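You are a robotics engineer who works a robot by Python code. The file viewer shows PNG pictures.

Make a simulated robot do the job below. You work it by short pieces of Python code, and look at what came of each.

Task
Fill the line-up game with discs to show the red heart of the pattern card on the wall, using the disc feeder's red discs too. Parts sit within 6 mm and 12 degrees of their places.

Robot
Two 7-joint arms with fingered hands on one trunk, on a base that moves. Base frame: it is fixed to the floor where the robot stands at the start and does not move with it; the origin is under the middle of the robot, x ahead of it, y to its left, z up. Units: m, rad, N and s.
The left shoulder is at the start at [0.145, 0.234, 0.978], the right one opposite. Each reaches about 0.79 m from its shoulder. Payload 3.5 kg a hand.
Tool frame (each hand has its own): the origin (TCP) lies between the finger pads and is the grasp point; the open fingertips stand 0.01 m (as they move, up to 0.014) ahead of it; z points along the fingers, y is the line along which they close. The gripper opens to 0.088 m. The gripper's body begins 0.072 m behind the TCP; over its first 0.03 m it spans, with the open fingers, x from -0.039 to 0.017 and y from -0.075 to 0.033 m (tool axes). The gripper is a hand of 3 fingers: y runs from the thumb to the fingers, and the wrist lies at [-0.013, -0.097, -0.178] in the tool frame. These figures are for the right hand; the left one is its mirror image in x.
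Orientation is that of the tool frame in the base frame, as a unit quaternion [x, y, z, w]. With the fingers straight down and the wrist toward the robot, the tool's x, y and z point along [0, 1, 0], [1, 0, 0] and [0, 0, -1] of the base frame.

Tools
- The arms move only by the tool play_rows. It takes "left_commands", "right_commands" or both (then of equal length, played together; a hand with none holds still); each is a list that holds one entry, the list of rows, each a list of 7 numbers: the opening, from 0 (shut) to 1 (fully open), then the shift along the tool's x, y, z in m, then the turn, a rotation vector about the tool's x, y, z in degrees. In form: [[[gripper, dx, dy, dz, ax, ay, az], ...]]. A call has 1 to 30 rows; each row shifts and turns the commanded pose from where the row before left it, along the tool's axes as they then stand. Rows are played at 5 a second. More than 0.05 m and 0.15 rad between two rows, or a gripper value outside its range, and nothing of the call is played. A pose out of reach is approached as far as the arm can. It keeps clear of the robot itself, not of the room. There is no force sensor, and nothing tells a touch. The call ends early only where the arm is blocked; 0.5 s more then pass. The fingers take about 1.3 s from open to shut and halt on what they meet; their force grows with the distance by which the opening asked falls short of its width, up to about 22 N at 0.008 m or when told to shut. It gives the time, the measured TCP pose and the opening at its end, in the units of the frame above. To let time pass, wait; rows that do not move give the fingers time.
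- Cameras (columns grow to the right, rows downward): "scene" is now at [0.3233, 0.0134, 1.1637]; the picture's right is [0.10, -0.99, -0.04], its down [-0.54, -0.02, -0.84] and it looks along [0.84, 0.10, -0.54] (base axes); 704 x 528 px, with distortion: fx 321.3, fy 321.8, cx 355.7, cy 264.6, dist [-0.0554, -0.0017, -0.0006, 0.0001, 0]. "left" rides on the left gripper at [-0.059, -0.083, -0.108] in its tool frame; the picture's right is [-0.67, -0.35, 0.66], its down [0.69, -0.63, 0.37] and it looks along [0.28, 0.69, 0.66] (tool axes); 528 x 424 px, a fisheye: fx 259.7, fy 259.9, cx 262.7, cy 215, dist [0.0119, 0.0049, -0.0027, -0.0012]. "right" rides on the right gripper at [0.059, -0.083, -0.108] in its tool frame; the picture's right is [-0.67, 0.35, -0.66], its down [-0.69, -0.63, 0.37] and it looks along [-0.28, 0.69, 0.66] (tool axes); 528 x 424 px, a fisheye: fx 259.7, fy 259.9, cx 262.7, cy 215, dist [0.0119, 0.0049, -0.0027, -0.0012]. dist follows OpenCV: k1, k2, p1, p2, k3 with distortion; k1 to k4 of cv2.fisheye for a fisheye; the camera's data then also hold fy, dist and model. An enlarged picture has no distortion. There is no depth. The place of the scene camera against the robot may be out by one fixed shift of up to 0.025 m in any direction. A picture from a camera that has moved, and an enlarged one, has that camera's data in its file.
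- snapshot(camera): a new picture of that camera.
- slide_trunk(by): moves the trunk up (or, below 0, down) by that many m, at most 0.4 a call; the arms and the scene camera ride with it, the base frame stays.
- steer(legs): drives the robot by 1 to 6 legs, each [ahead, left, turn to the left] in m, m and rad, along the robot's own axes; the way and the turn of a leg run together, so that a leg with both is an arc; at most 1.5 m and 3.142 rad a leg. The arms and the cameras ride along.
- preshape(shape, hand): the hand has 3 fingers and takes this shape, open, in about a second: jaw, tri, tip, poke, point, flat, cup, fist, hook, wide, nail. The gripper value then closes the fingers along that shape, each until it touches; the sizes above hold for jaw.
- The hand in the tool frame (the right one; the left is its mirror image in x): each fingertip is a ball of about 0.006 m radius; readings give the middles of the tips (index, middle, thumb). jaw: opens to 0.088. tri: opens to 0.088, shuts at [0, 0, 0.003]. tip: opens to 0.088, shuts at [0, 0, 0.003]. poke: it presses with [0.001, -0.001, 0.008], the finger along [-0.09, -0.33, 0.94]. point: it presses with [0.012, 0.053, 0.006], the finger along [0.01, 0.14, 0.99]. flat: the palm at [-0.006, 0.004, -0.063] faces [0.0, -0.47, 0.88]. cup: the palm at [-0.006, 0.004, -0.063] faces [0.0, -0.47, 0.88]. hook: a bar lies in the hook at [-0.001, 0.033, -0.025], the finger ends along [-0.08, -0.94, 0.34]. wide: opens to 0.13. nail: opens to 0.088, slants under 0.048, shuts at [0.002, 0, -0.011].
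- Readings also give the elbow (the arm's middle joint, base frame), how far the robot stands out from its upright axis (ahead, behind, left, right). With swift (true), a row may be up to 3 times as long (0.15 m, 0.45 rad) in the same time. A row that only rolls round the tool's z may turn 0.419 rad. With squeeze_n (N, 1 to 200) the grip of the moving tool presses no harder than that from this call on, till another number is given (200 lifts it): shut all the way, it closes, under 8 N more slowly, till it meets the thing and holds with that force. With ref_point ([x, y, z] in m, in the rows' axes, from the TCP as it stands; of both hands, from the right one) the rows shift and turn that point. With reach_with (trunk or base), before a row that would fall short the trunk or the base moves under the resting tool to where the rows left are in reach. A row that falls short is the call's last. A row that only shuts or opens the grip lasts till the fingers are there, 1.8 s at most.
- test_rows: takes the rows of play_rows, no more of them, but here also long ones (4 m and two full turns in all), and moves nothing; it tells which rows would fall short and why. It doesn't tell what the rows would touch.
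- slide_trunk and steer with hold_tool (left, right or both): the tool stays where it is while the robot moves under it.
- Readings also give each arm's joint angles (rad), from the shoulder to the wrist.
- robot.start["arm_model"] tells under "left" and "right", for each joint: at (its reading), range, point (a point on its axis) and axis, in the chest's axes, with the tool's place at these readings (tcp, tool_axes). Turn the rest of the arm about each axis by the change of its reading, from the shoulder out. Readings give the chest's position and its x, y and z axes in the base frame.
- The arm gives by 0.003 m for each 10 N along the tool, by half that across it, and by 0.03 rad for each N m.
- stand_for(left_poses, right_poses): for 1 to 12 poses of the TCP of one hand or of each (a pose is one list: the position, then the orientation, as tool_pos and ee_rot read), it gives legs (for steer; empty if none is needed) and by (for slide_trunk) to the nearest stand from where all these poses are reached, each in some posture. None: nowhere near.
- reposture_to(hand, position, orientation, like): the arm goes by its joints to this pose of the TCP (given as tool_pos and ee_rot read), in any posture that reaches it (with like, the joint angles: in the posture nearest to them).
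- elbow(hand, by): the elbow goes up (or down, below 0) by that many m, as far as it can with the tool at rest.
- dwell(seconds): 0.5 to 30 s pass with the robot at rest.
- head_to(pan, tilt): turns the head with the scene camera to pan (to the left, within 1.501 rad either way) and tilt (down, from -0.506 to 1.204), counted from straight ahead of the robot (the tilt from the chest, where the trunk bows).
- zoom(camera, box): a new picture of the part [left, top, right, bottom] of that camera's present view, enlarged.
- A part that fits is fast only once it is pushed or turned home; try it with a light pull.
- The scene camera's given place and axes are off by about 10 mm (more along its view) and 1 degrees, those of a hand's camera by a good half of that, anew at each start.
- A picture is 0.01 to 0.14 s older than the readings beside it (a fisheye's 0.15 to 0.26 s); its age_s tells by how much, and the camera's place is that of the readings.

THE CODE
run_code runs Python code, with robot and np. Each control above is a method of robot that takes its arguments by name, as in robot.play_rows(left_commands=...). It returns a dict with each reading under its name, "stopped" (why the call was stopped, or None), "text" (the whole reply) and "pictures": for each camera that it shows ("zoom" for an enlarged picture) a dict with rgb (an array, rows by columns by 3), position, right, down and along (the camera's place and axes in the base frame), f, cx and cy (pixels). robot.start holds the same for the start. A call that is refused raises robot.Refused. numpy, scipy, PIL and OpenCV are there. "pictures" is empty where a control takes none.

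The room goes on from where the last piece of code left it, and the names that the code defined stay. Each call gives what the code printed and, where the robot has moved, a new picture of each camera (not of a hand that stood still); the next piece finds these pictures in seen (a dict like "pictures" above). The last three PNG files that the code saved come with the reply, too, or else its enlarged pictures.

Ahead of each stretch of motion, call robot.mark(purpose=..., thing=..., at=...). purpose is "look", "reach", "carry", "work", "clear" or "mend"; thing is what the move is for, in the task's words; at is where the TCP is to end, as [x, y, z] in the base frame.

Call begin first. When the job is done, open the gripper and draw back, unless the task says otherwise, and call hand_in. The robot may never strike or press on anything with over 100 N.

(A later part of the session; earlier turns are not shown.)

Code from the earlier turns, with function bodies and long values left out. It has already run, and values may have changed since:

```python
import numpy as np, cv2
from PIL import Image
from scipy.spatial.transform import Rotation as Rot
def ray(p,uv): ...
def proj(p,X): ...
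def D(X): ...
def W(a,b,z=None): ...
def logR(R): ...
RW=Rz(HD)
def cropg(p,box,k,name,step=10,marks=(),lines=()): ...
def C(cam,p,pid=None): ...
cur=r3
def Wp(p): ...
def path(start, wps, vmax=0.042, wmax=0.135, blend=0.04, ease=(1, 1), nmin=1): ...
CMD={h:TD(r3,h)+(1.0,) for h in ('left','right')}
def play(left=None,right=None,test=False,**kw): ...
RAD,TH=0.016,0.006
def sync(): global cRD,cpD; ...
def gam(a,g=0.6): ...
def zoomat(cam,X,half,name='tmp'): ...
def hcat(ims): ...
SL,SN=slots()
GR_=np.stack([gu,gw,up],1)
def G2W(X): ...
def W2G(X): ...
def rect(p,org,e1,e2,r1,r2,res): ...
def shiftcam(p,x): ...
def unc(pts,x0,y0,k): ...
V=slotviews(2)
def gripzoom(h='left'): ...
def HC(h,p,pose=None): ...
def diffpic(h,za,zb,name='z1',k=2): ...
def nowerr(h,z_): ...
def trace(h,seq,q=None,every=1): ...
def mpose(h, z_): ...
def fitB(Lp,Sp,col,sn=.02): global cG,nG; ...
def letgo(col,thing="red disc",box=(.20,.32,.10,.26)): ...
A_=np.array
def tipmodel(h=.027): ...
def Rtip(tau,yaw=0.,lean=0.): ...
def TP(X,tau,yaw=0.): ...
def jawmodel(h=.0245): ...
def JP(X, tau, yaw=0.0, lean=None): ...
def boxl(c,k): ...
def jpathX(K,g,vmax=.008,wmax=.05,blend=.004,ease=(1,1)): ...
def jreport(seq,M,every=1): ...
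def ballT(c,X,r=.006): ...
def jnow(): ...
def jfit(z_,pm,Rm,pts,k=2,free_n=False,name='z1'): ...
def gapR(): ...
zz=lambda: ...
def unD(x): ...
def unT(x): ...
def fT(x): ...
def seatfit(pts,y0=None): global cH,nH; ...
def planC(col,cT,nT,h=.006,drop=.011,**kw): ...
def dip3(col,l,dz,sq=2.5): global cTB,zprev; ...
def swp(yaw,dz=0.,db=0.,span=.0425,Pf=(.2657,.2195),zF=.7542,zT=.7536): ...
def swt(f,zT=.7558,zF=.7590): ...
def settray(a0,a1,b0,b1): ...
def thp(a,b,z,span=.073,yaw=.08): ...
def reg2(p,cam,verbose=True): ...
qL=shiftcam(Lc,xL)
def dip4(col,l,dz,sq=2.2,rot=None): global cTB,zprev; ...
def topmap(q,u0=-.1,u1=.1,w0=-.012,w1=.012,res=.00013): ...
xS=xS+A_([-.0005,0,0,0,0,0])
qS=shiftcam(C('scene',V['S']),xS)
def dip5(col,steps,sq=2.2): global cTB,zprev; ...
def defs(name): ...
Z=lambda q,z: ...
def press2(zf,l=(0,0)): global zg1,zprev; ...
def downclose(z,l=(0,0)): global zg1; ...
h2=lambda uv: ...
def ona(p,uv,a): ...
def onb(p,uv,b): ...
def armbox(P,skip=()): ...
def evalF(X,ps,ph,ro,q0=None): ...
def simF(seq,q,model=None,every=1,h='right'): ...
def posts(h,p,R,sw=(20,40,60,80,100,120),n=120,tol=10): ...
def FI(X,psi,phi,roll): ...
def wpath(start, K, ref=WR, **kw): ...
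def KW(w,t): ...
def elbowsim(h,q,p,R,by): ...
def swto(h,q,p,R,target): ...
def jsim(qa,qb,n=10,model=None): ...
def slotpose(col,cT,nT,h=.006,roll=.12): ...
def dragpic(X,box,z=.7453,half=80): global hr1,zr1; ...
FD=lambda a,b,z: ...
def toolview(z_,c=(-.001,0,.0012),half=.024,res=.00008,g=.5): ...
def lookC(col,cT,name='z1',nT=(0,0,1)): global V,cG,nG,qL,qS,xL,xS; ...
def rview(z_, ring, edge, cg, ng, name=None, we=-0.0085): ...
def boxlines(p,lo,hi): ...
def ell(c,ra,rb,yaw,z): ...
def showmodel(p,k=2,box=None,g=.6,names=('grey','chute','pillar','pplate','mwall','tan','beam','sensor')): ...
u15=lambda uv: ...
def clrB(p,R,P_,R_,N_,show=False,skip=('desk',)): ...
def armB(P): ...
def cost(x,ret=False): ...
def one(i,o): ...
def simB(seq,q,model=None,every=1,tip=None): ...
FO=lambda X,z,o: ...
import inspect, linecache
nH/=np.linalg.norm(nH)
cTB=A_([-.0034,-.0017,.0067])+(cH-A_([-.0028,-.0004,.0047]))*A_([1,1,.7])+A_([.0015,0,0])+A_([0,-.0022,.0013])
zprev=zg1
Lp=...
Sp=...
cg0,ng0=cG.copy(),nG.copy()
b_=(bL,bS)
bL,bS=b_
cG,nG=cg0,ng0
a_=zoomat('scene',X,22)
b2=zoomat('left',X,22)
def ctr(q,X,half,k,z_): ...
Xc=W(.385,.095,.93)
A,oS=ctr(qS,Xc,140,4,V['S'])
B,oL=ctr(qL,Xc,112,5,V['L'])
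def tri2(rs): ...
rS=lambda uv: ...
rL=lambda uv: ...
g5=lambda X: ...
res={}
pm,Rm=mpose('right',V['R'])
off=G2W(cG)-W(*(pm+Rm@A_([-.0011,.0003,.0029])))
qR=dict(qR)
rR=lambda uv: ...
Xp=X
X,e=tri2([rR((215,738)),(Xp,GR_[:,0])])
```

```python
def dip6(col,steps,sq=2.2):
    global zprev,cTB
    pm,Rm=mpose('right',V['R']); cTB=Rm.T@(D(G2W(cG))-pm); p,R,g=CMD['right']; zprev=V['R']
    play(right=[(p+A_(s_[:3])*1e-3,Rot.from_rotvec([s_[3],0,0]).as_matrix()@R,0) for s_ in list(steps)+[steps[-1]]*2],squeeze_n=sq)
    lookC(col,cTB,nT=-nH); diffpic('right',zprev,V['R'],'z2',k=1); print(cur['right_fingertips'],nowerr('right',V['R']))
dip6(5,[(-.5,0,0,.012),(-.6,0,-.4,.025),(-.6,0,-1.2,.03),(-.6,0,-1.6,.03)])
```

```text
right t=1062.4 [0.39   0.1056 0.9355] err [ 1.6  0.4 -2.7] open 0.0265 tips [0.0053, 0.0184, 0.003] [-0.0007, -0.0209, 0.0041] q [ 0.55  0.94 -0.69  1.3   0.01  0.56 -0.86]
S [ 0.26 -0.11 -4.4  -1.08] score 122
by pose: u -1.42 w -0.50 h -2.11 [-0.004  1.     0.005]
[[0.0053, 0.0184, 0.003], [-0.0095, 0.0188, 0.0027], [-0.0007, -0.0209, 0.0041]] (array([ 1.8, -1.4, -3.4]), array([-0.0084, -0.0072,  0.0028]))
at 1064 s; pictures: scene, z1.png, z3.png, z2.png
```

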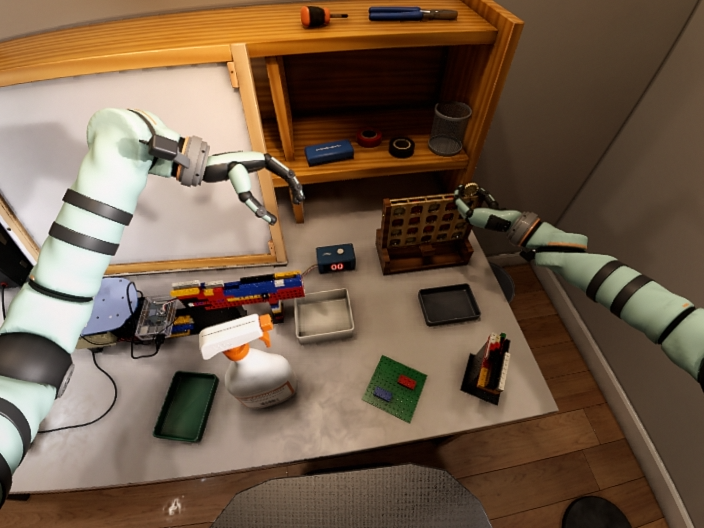

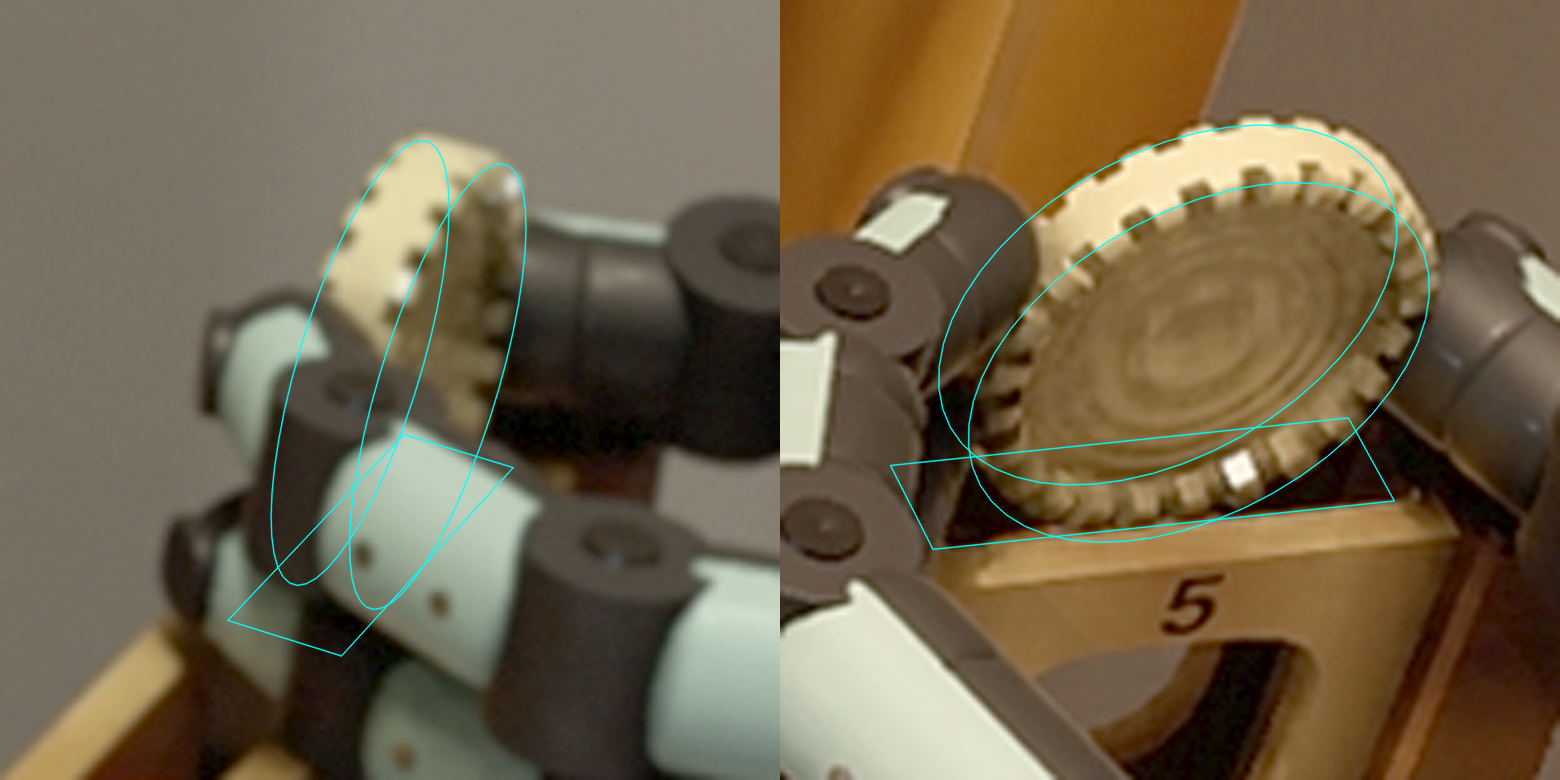

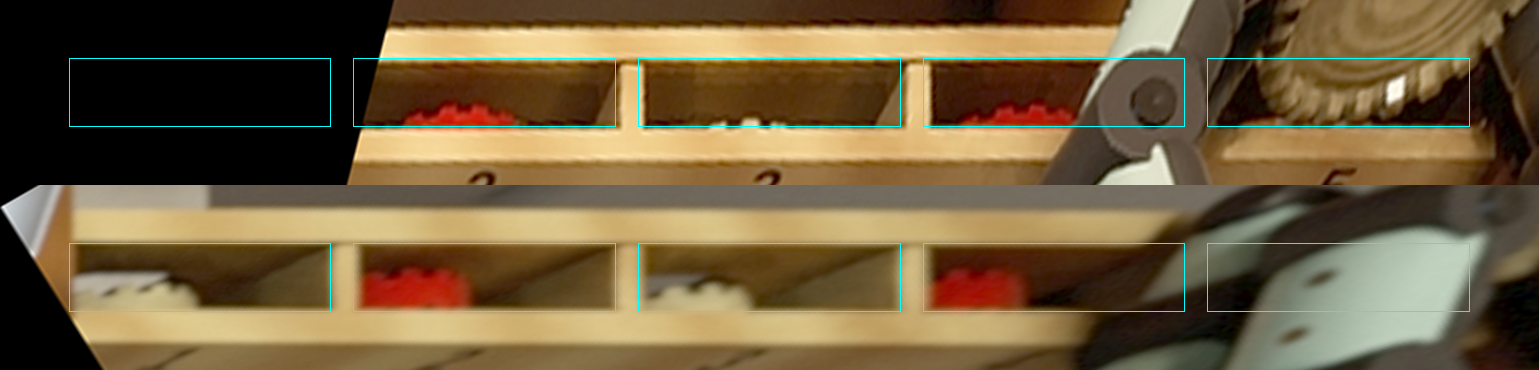

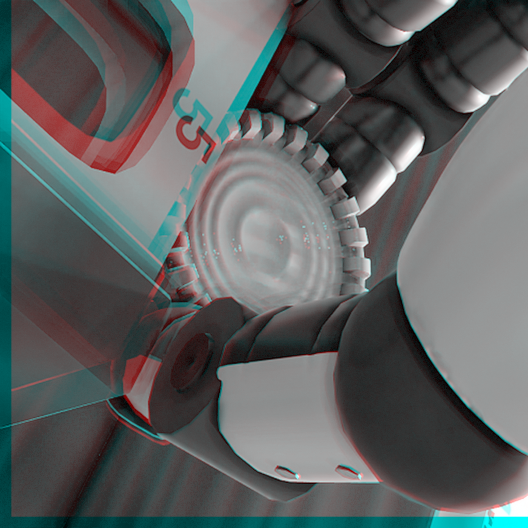

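```python
Lp=[(320,272),(334,234),(348,203),(368,172),(397,141),(424,132),(460,138),(495,152),(519,176),(526,210),(522,256),(513,326),(502,385)]
Sp=[(1036,218),(1070,186),(1122,154),(1182,130),(1245,116),(1300,117),(1348,128),(1392,160),(1424,205),(1440,255),(1433,305),(1410,358),(1384,402),(1338,451),(1290,486),(1240,508),(1188,522),(1135,528),(1080,523),(1030,503),(994,468),(980,418),(990,368)]
cg0,ng0=cG.copy(),nG.copy(); b_=(bL,bS)
fitB(Lp,Sp,5,sn=.1); bL,bS=b_; cG,nG=cg0,ng0
fitB(Lp,Sp,5,sn=.015)
Image.fromarray(cropg(dict(rgb=gam(V['R']['rgb'],.5)),(0,0,528,528),2,None)).save('z2.png')
```

```text
LS: u -0.12 w -0.10 n [ 0.014  0.999 -0.032] foot w -0.61 h -1.59 pad [-0.84 -1.06] rms 1.08
LS: u -0.03 w 0.09 n [ 0.009  1.    -0.011] foot w -0.08 h -1.79 pad [-0.37 -0.69] rms 1.16
at 1064 s; pictures: z1.png, z2.png
```

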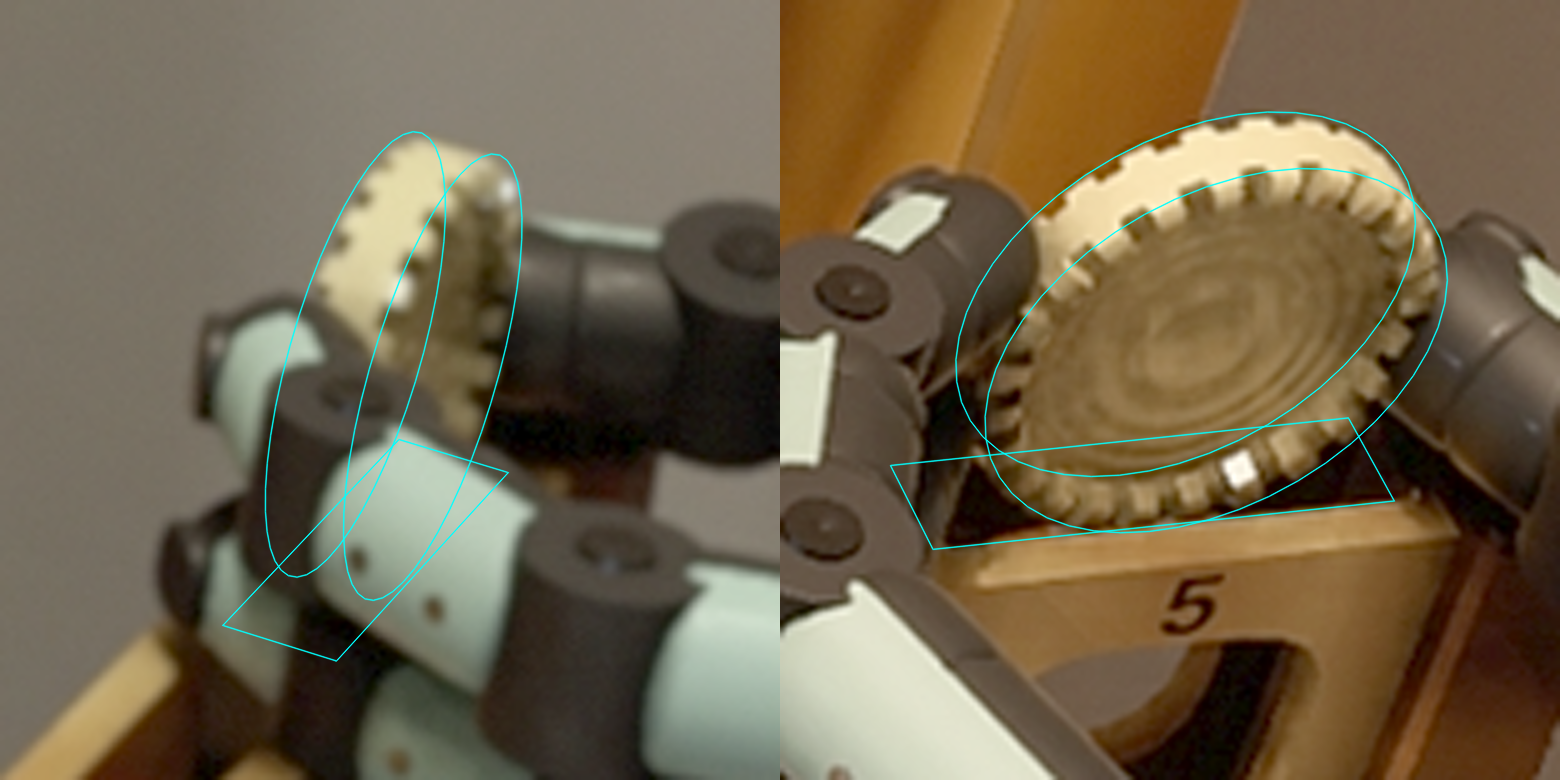

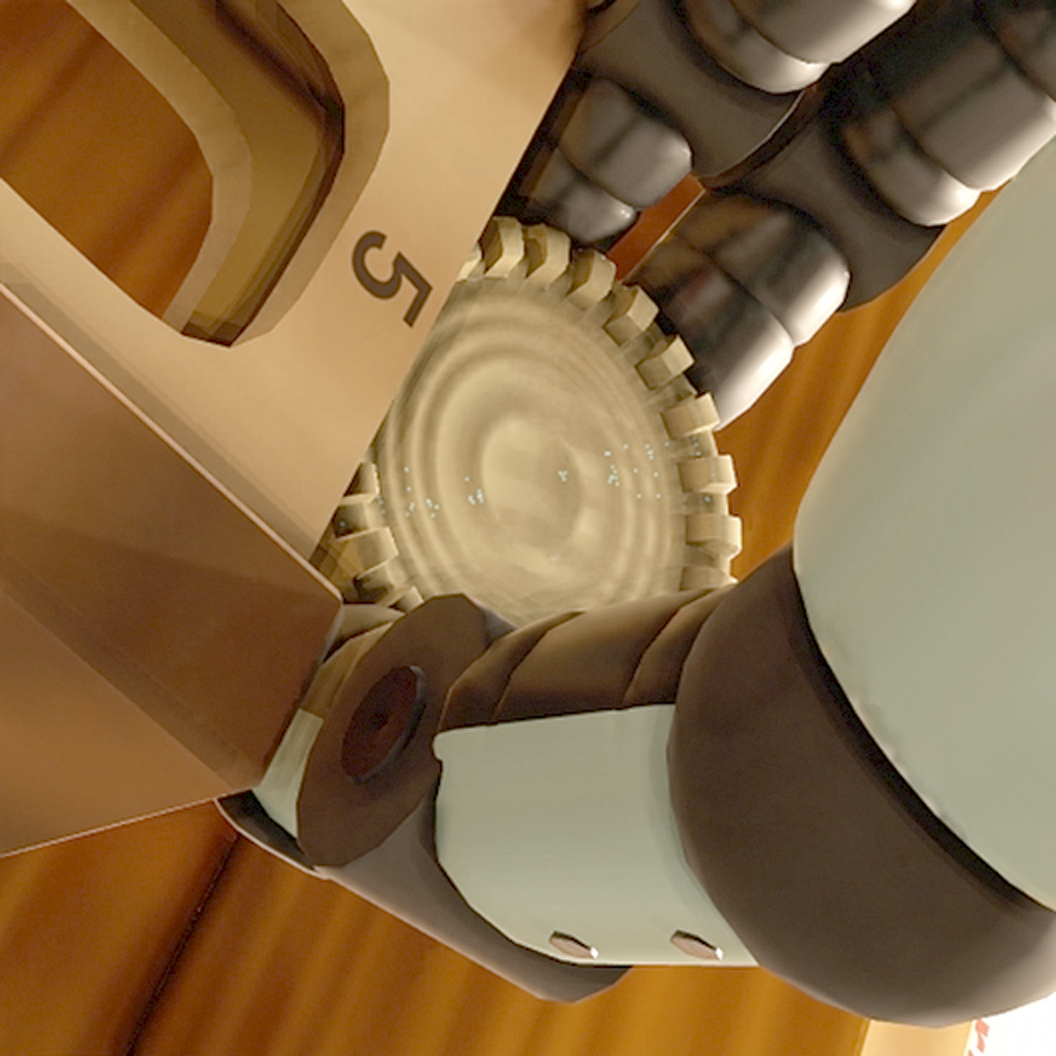

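```python
dip6(5,[(0,0,-.7,0),(0,0,-1.3,0)])
```

```text
right t=1067.5 [0.39   0.1051 0.9358] err [ 1.6 -0.1 -1.1] open 0.0269 tips [0.0053, 0.0184, 0.003] [-0.0006, -0.02, 0.0021] q [ 0.55  0.94 -0.69  1.3   0.01  0.57 -0.86]
S [ 0.3  -0.09 -4.15 -1.5 ] score 125
by pose: u 0.51 w 0.13 h -1.54 [-0.002  1.     0.006]
[[0.0053, 0.0184, 0.003], [-0.0095, 0.0188, 0.0027], [-0.0006, -0.02, 0.0021]] (array([ 1.9, -2. , -1.9]), array([-0.0085, -0.0073,  0.0027]))
at 1069 s; pictures: scene, z1.png, z3.png, z2.png
```

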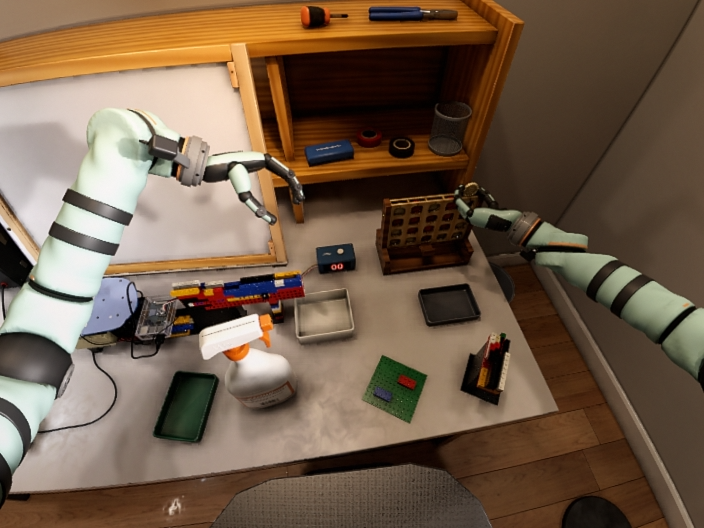

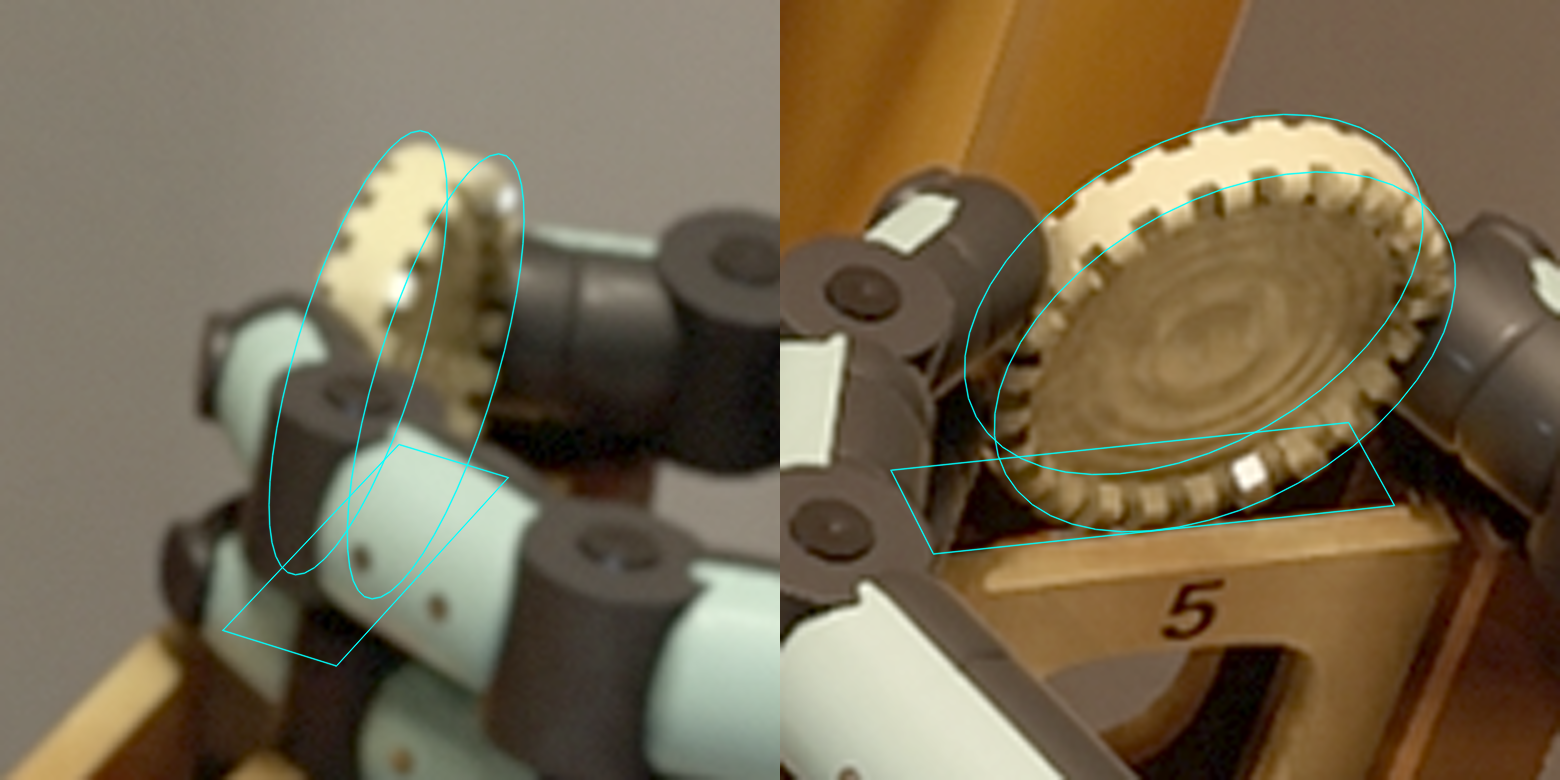

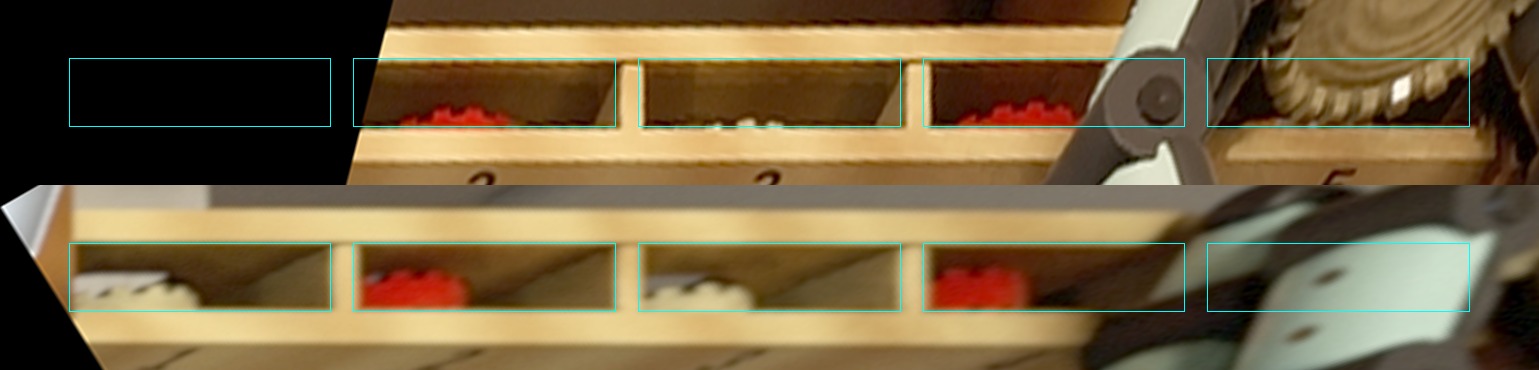

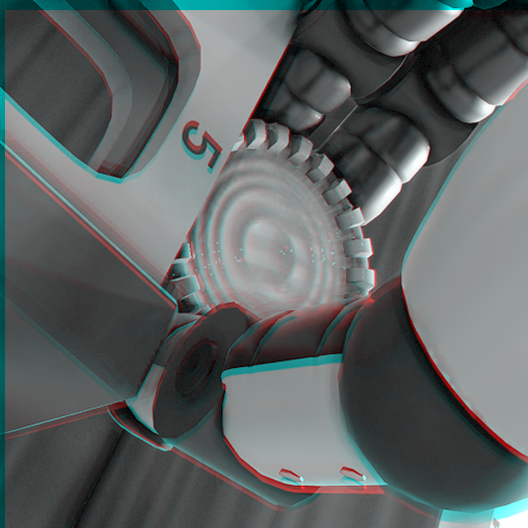

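```python
Lp=[(317,282),(331,243),(345,212),(365,181),(394,150),(421,141),(457,147),(492,161),(515,185),(522,219),(518,265),(509,335),(499,392)]
Sp=[(1046,220),(1080,188),(1132,155),(1192,131),(1255,117),(1310,118),(1358,129),(1402,161),(1434,206),(1450,256),(1443,306),(1420,360),(1394,404),(1348,452),(1300,487),(1250,510),(1198,524),(1145,530),(1090,525),(1040,505),(1004,470),(990,420),(1000,370)]
cg0,ng0=cG.copy(),nG.copy(); b_=(bL,bS)
fitB(Lp,Sp,5,sn=.1); bL,bS=b_; cG,nG=cg0,ng0
fitB(Lp,Sp,5,sn=.015)
Image.fromarray(cropg(dict(rgb=gam(V['R']['rgb'],.5)),(0,0,528,528),2,None)).save('z2.png')
X=G2W((.074,-.002,0)); a_=zoomat('scene',X,14); Image.fromarray(cv2.resize(gam(a_['rgb'],.5),None,fx=2,fy=2,interpolation=cv2.INTER_CUBIC)).save('z3.png')
```

```text
LS: u 0.63 w 0.07 n [ 0.025  0.999 -0.029] foot w -0.39 h -1.57 pad [-1.35 -1.01] rms 1.12
LS: u 0.70 w 0.22 n [ 0.011  1.    -0.012] foot w 0.03 h -1.73 pad [-0.78 -0.65] rms 1.21
at 1072 s; pictures: z1.png, z2.png, z3.png
```

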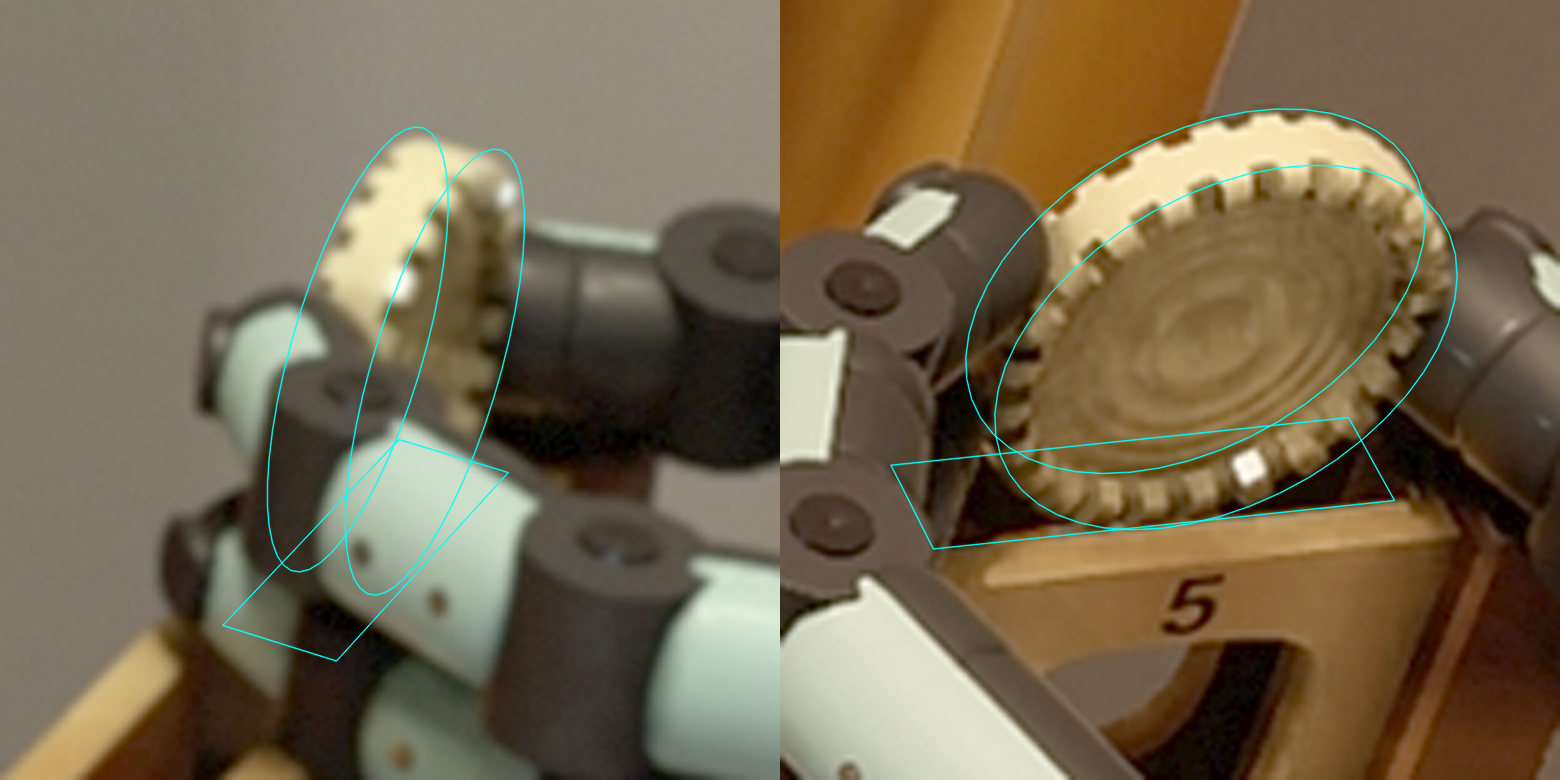

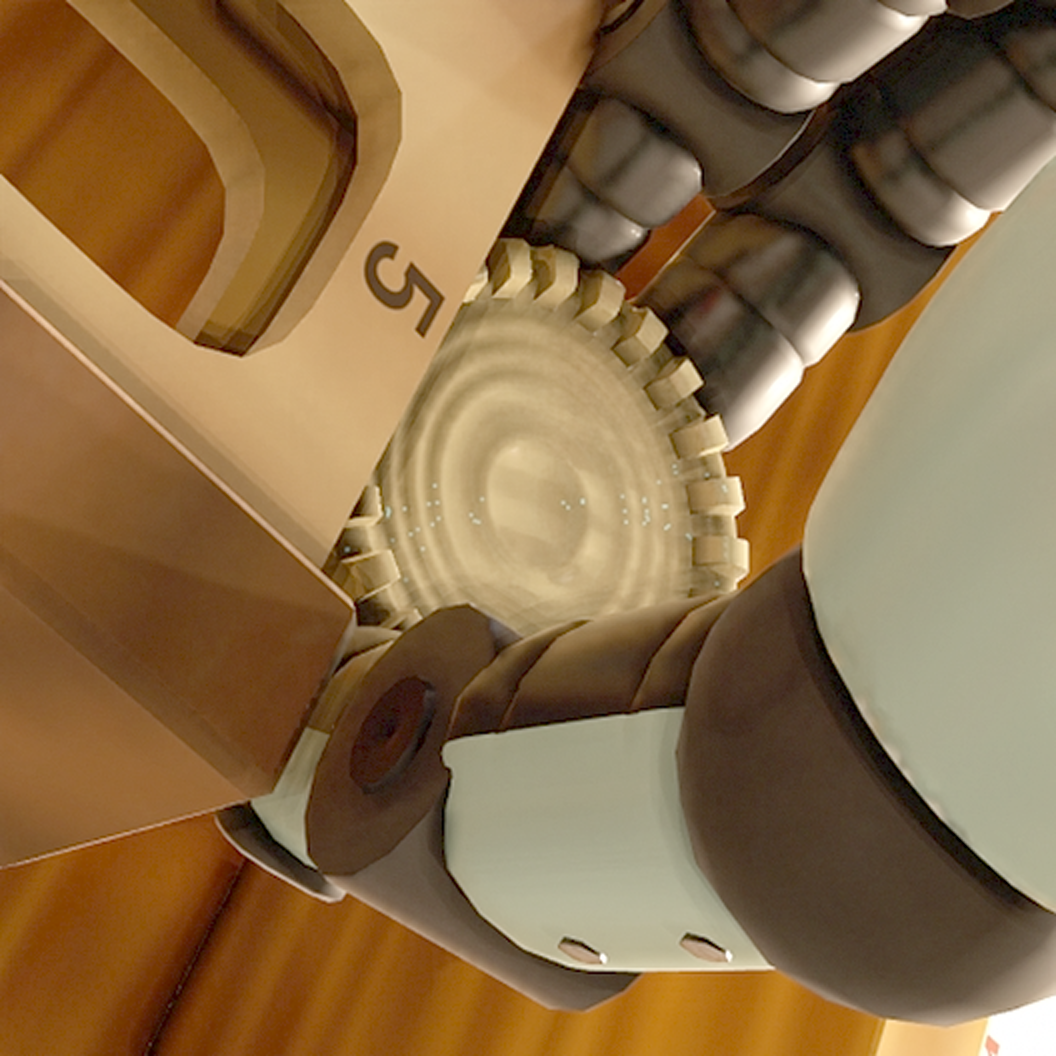

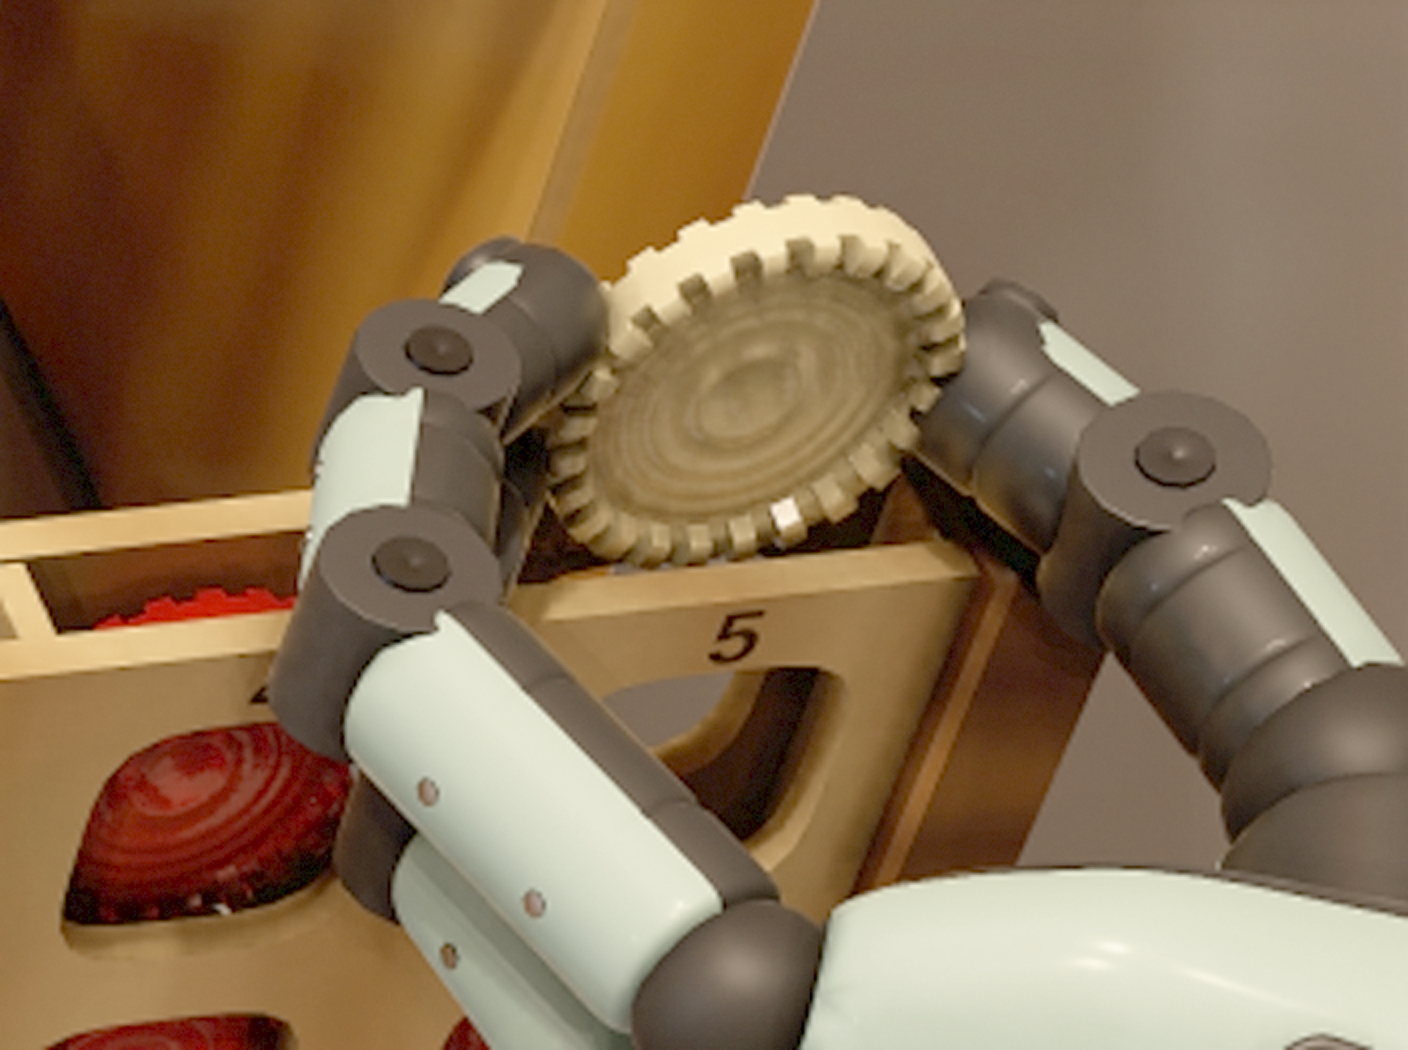

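```python
ring=[(500,239),(548,246),(598,268),(645,310),(690,360),(722,415),(742,480),(749,545),(744,585),(352,565),(362,592),(380,615)]
rview(V['R'],ring,[(588,72),(322,572)],cG,nG,name='z1')
pm,Rm=mpose('right',V['R']); print(np.round(logR(Rm@CMD['right'][1].T),4))
z0=gripzoom('right'); zl=zoomat('left',W(*SL[4]),44); import time; time.sleep(1.0); z1_=gripzoom('right'); zl2=zoomat('left',W(*SL[4]),44)
diffpic('right',V['R'],z1_,'z2',k=1)
Image.fromarray(hcat([cropg(dict(rgb=gam(z_['rgb'],.5)),(100,150,420,470),2.5,None) for z_ in (V['L'],zl2)])).save('z3.png')
```

```text
plane normal [ 0.003 -0.437  0.899] d seen 10.14, by two-view fit 10.36 rms 3.01
scene+hand: u 74.82 w 0.39 foot w 0.20 h -1.89
[-0.0089 -0.0058  0.0018]
at 1077 s; pictures: z1.png, z2.png, z3.png
```

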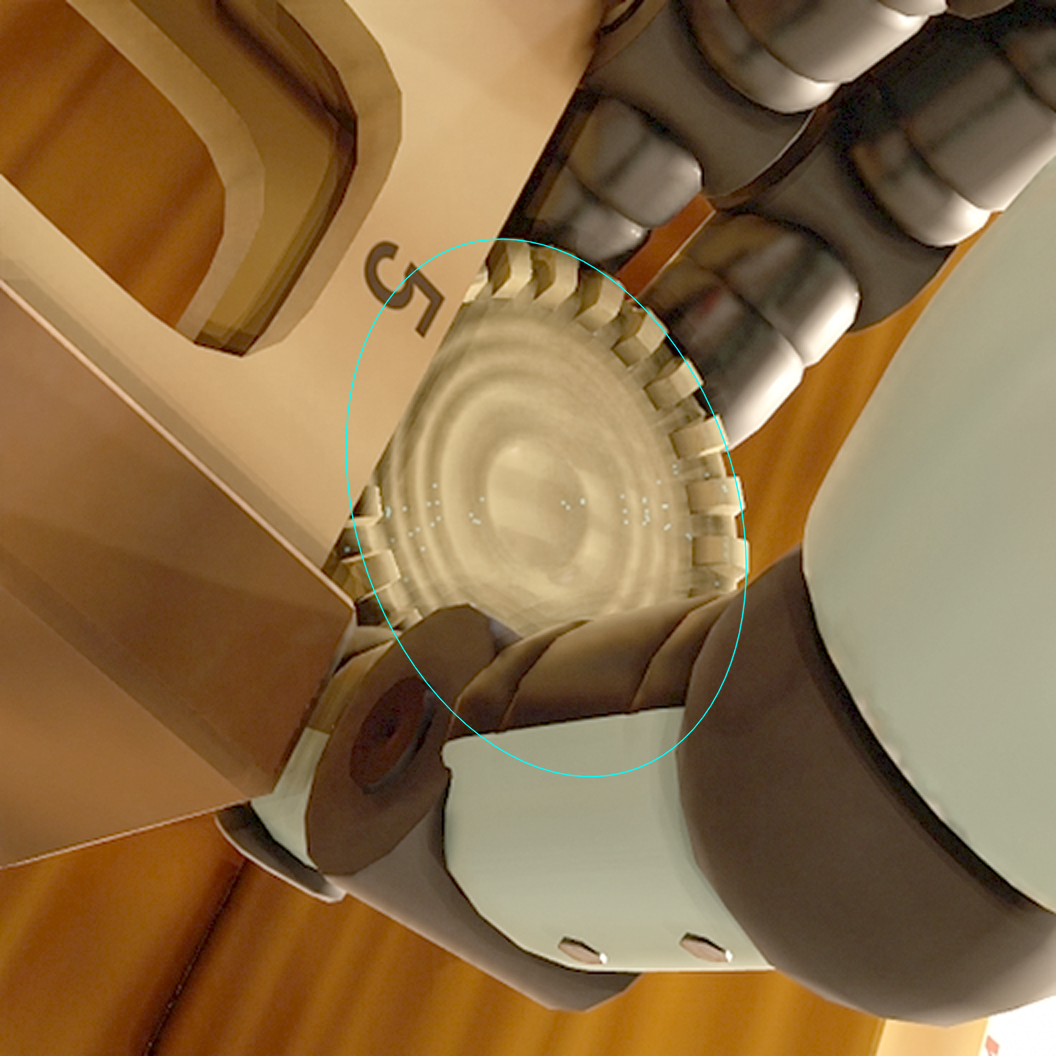

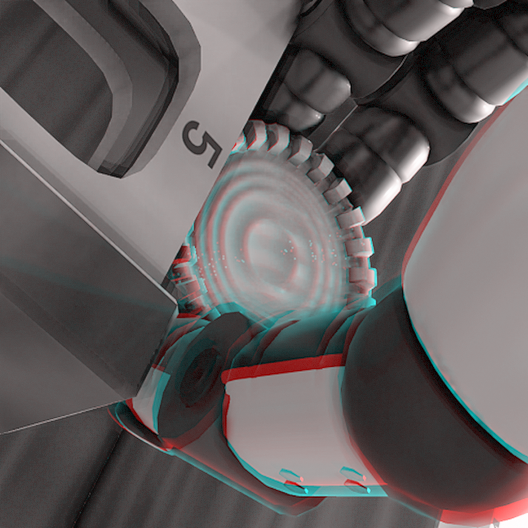

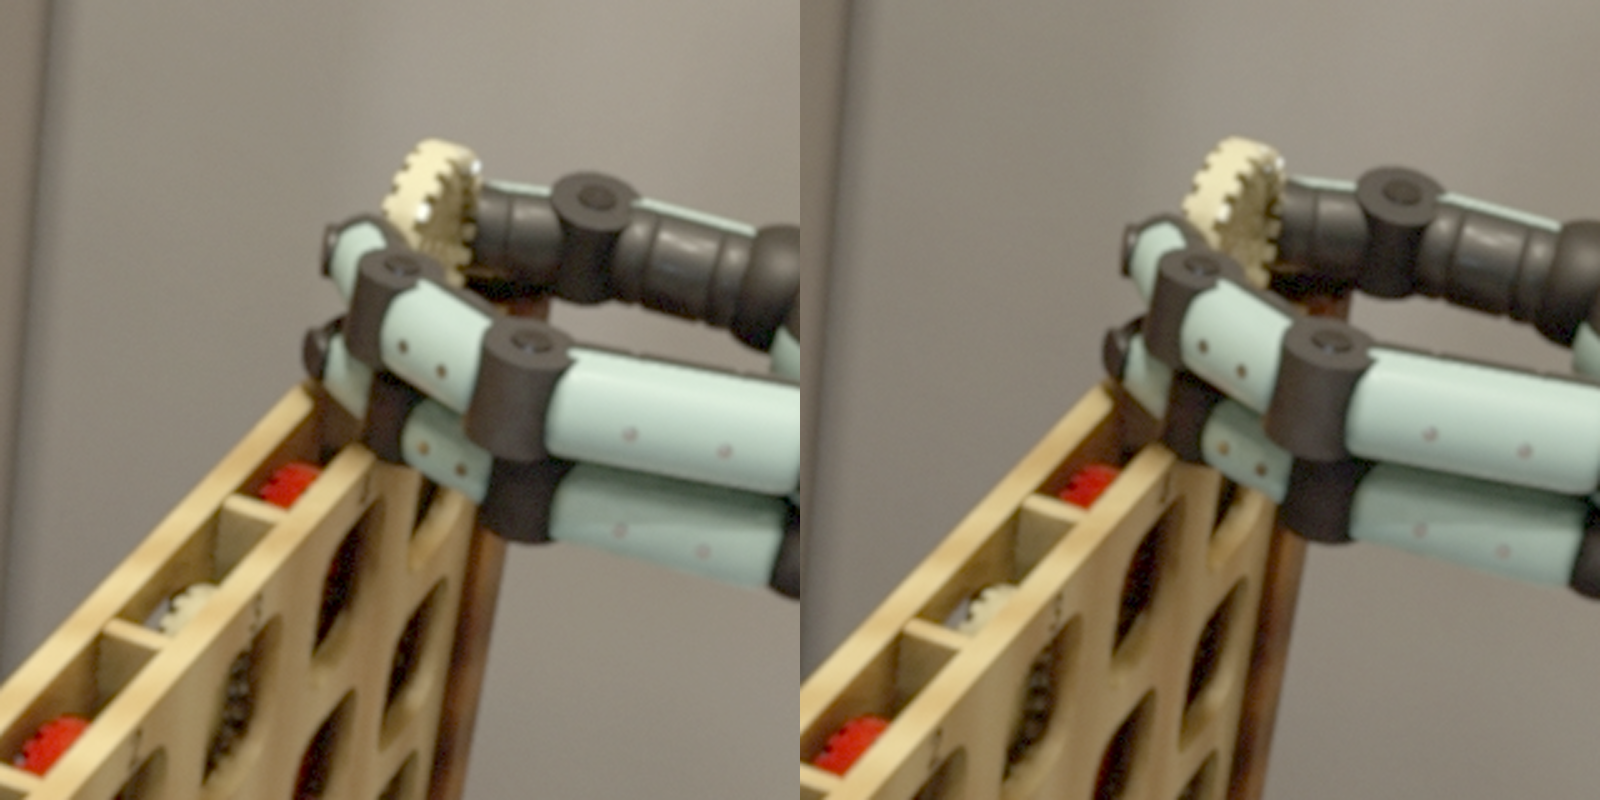

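```python
p,R,_=CMD['right']
play(right=[(p+A_([-.0001,.0002,-.0006]),R,0),(p+A_([-.0002,.0004,-.0012]),R,0),(p+A_([-.0002,.0004,-.0012]),R,0)],squeeze_n=2.2)
letgo(5,thing="cream disc",box=(.20,.50,.0,.30))
```

```text
right t=1080.5 [0.3897 0.1037 0.9348] err [ 1.5 -2.  -0.9] open 0.0263 tips [0.0053, 0.0184, 0.003] [0.0007, -0.0205, 0.0027] q [ 0.56  0.93 -0.69  1.29  0.01  0.57 -0.86]
right t=1082.5 [0.389  0.1055 0.9369] err [ 1.7 -0.1 -1.8] open 0.0413 tips [0.0044, 0.0281, 0.0034] [0.0, -0.0269, 0.0031] q [ 0.56  0.94 -0.69  1.3   0.02  0.56 -0.85]
at 1084 s; pictures: scene, right, z1.png
```

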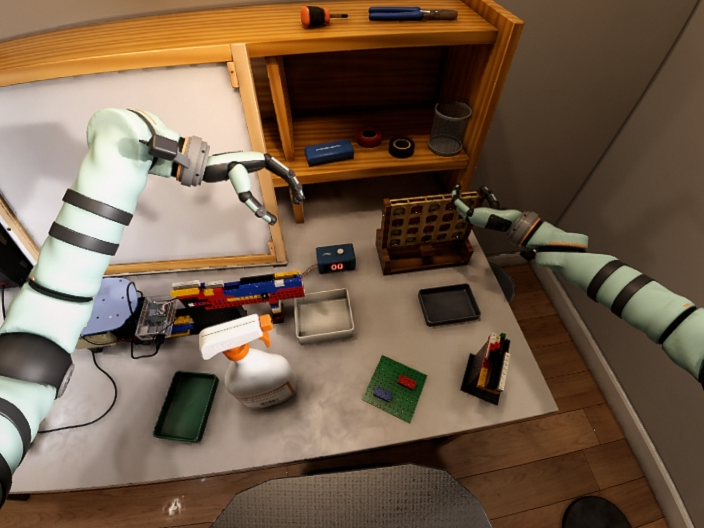

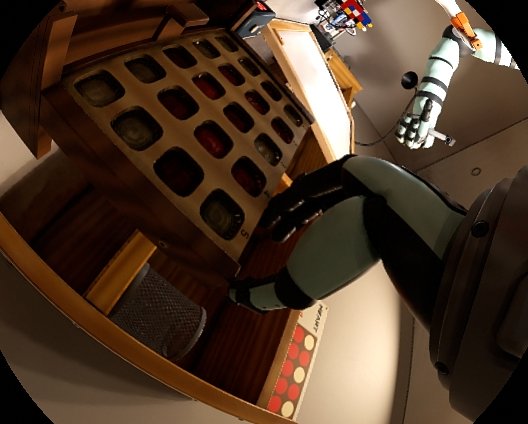

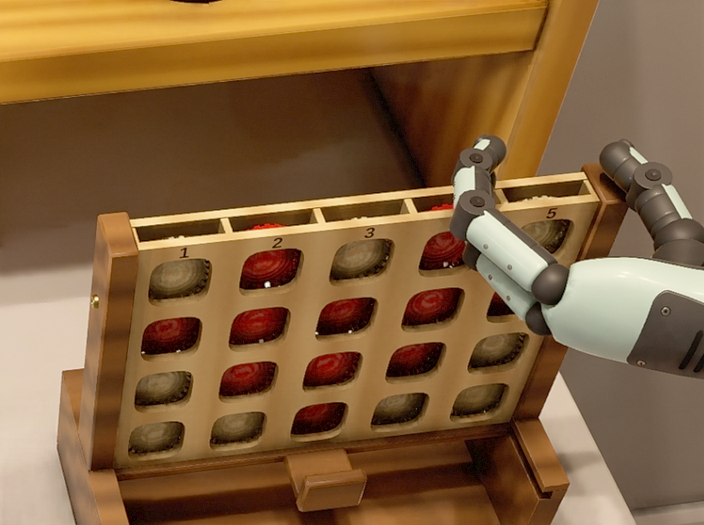

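```python
p,R,g=CMD['right']; print(CMD['left'][2],cur['left_opening']); sync()
pe=p+A_([-.13,-.03,.05])
back=path(CMD['right'],[(p+A_([-.035,0,.012]),R,.55),(pe,R,1.)],vmax=.028,blend=.015)
q=simF(back,cur['right_joint angles'],model=jawmodel(.035),every=1); trace('right',back,None,0)
```

```text
0.47 0.0396
0 tip [0.364 0.195 0.951] [ 0.5   0.97 -0.66  1.39  0.04  0.52 -0.85] dq 0.09 e 0.0000 elb [-0.07 -0.04  1.04] arm 0.097 postR lego 0.104 hand 7.3
1 tip [0.342 0.194 0.959] [ 0.42  1.01 -0.61  1.5   0.07  0.47 -0.86] dq 0.12 e 0.0000 elb [-0.09 -0.05  1.04] arm 0.120 postR lego 0.102 hand 24.5
2 tip [0.318 0.189 0.968] [ 0.33  1.06 -0.55  1.61  0.1   0.44 -0.86] dq 0.11 e 0.0000 elb [-0.11 -0.06  1.05] arm 0.146 postR lego 0.102 hand 49.3
3 tip [0.294 0.181 0.978] [ 0.24  1.12 -0.49  1.7   0.12  0.43 -0.87] dq 0.09 e 0.0000 elb [-0.14 -0.07  1.05] arm 0.172 postR lego 0.102 hand 75.1
4 tip [0.27  0.174 0.987] [ 0.14  1.16 -0.41  1.79  0.15  0.43 -0.89] dq 0.10 e 0.0000 elb [-0.16 -0.08  1.06] arm 0.196 desk lego 0.103 hand 101.2
5 tip [0.249 0.167 0.996] [ 0.04  1.2  -0.34  1.85  0.17  0.44 -0.9 ] dq 0.10 e 0.0000 elb [-0.18 -0.09  1.07] arm 0.204 desk lego 0.105 hand 116.5
6 tip [0.242 0.165 0.999] [ 0.01  1.22 -0.31  1.88  0.18  0.44 -0.9 ] dq 0.04 e 0.0000 elb [-0.19 -0.09  1.08] arm 0.208 desk lego 0.107 hand 119.0
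right 7 rows lego 0.102 margin 0.64 dq 0.12 err 0.0000 [ 0.01  1.22 -0.31  1.88  0.18  0.44 -0.9 ] elbow [-0.19 -0.09  1.08]
at 1084 s; pictures: none, as the robot has not moved
```

```python
robot.mark(purpose="clear", thing="line-up game, filled", at=Wp(pe))
back=[(p+A_([-.004,0,.003]),R,.47)]+path((p+A_([-.004,0,.003]),R,.47),[(p+A_([-.035,0,.014]),R,.55),(pe,R,1.)],vmax=.028,blend=.012,ease=(.5,1))
play(right=back+[back[-1]],squeeze_n=12)
Xg=G2W((0,0,-.07)); zs_=zoomat('scene',Xg,62); qg=C('scene',zs_)
A=gam(rect(shiftcam(qg,xS),(0,-.0084,0),(1,0,0),(0,0,1),(-.115,.115),(.02,-.16),.0003),.65) if False else None
Image.fromarray(cv2.resize(gam(zs_['rgb'],.6),None,fx=1.6,fy=1.6,interpolation=cv2.INTER_CUBIC)).save('z1.png')
zr_=zoomat('right',Xg,90); Image.fromarray(cv2.resize(gam(zr_['rgb'],.5),None,fx=1.6,fy=1.6,interpolation=cv2.INTER_CUBIC)).save('z2.png')
```

```text
right t=1085.6 [0.2597 0.0738 0.9874] err [ 2.5 -1.8 -1.3] open 0.0872 tips [0.0046, 0.0491, 0.0025] [-0.0004, -0.05, 0.0016] q [ 0.03  1.21 -0.32  1.85  0.14  0.46 -0.88]
at 1086 s; pictures: scene, right, z1.png, z2.png
```

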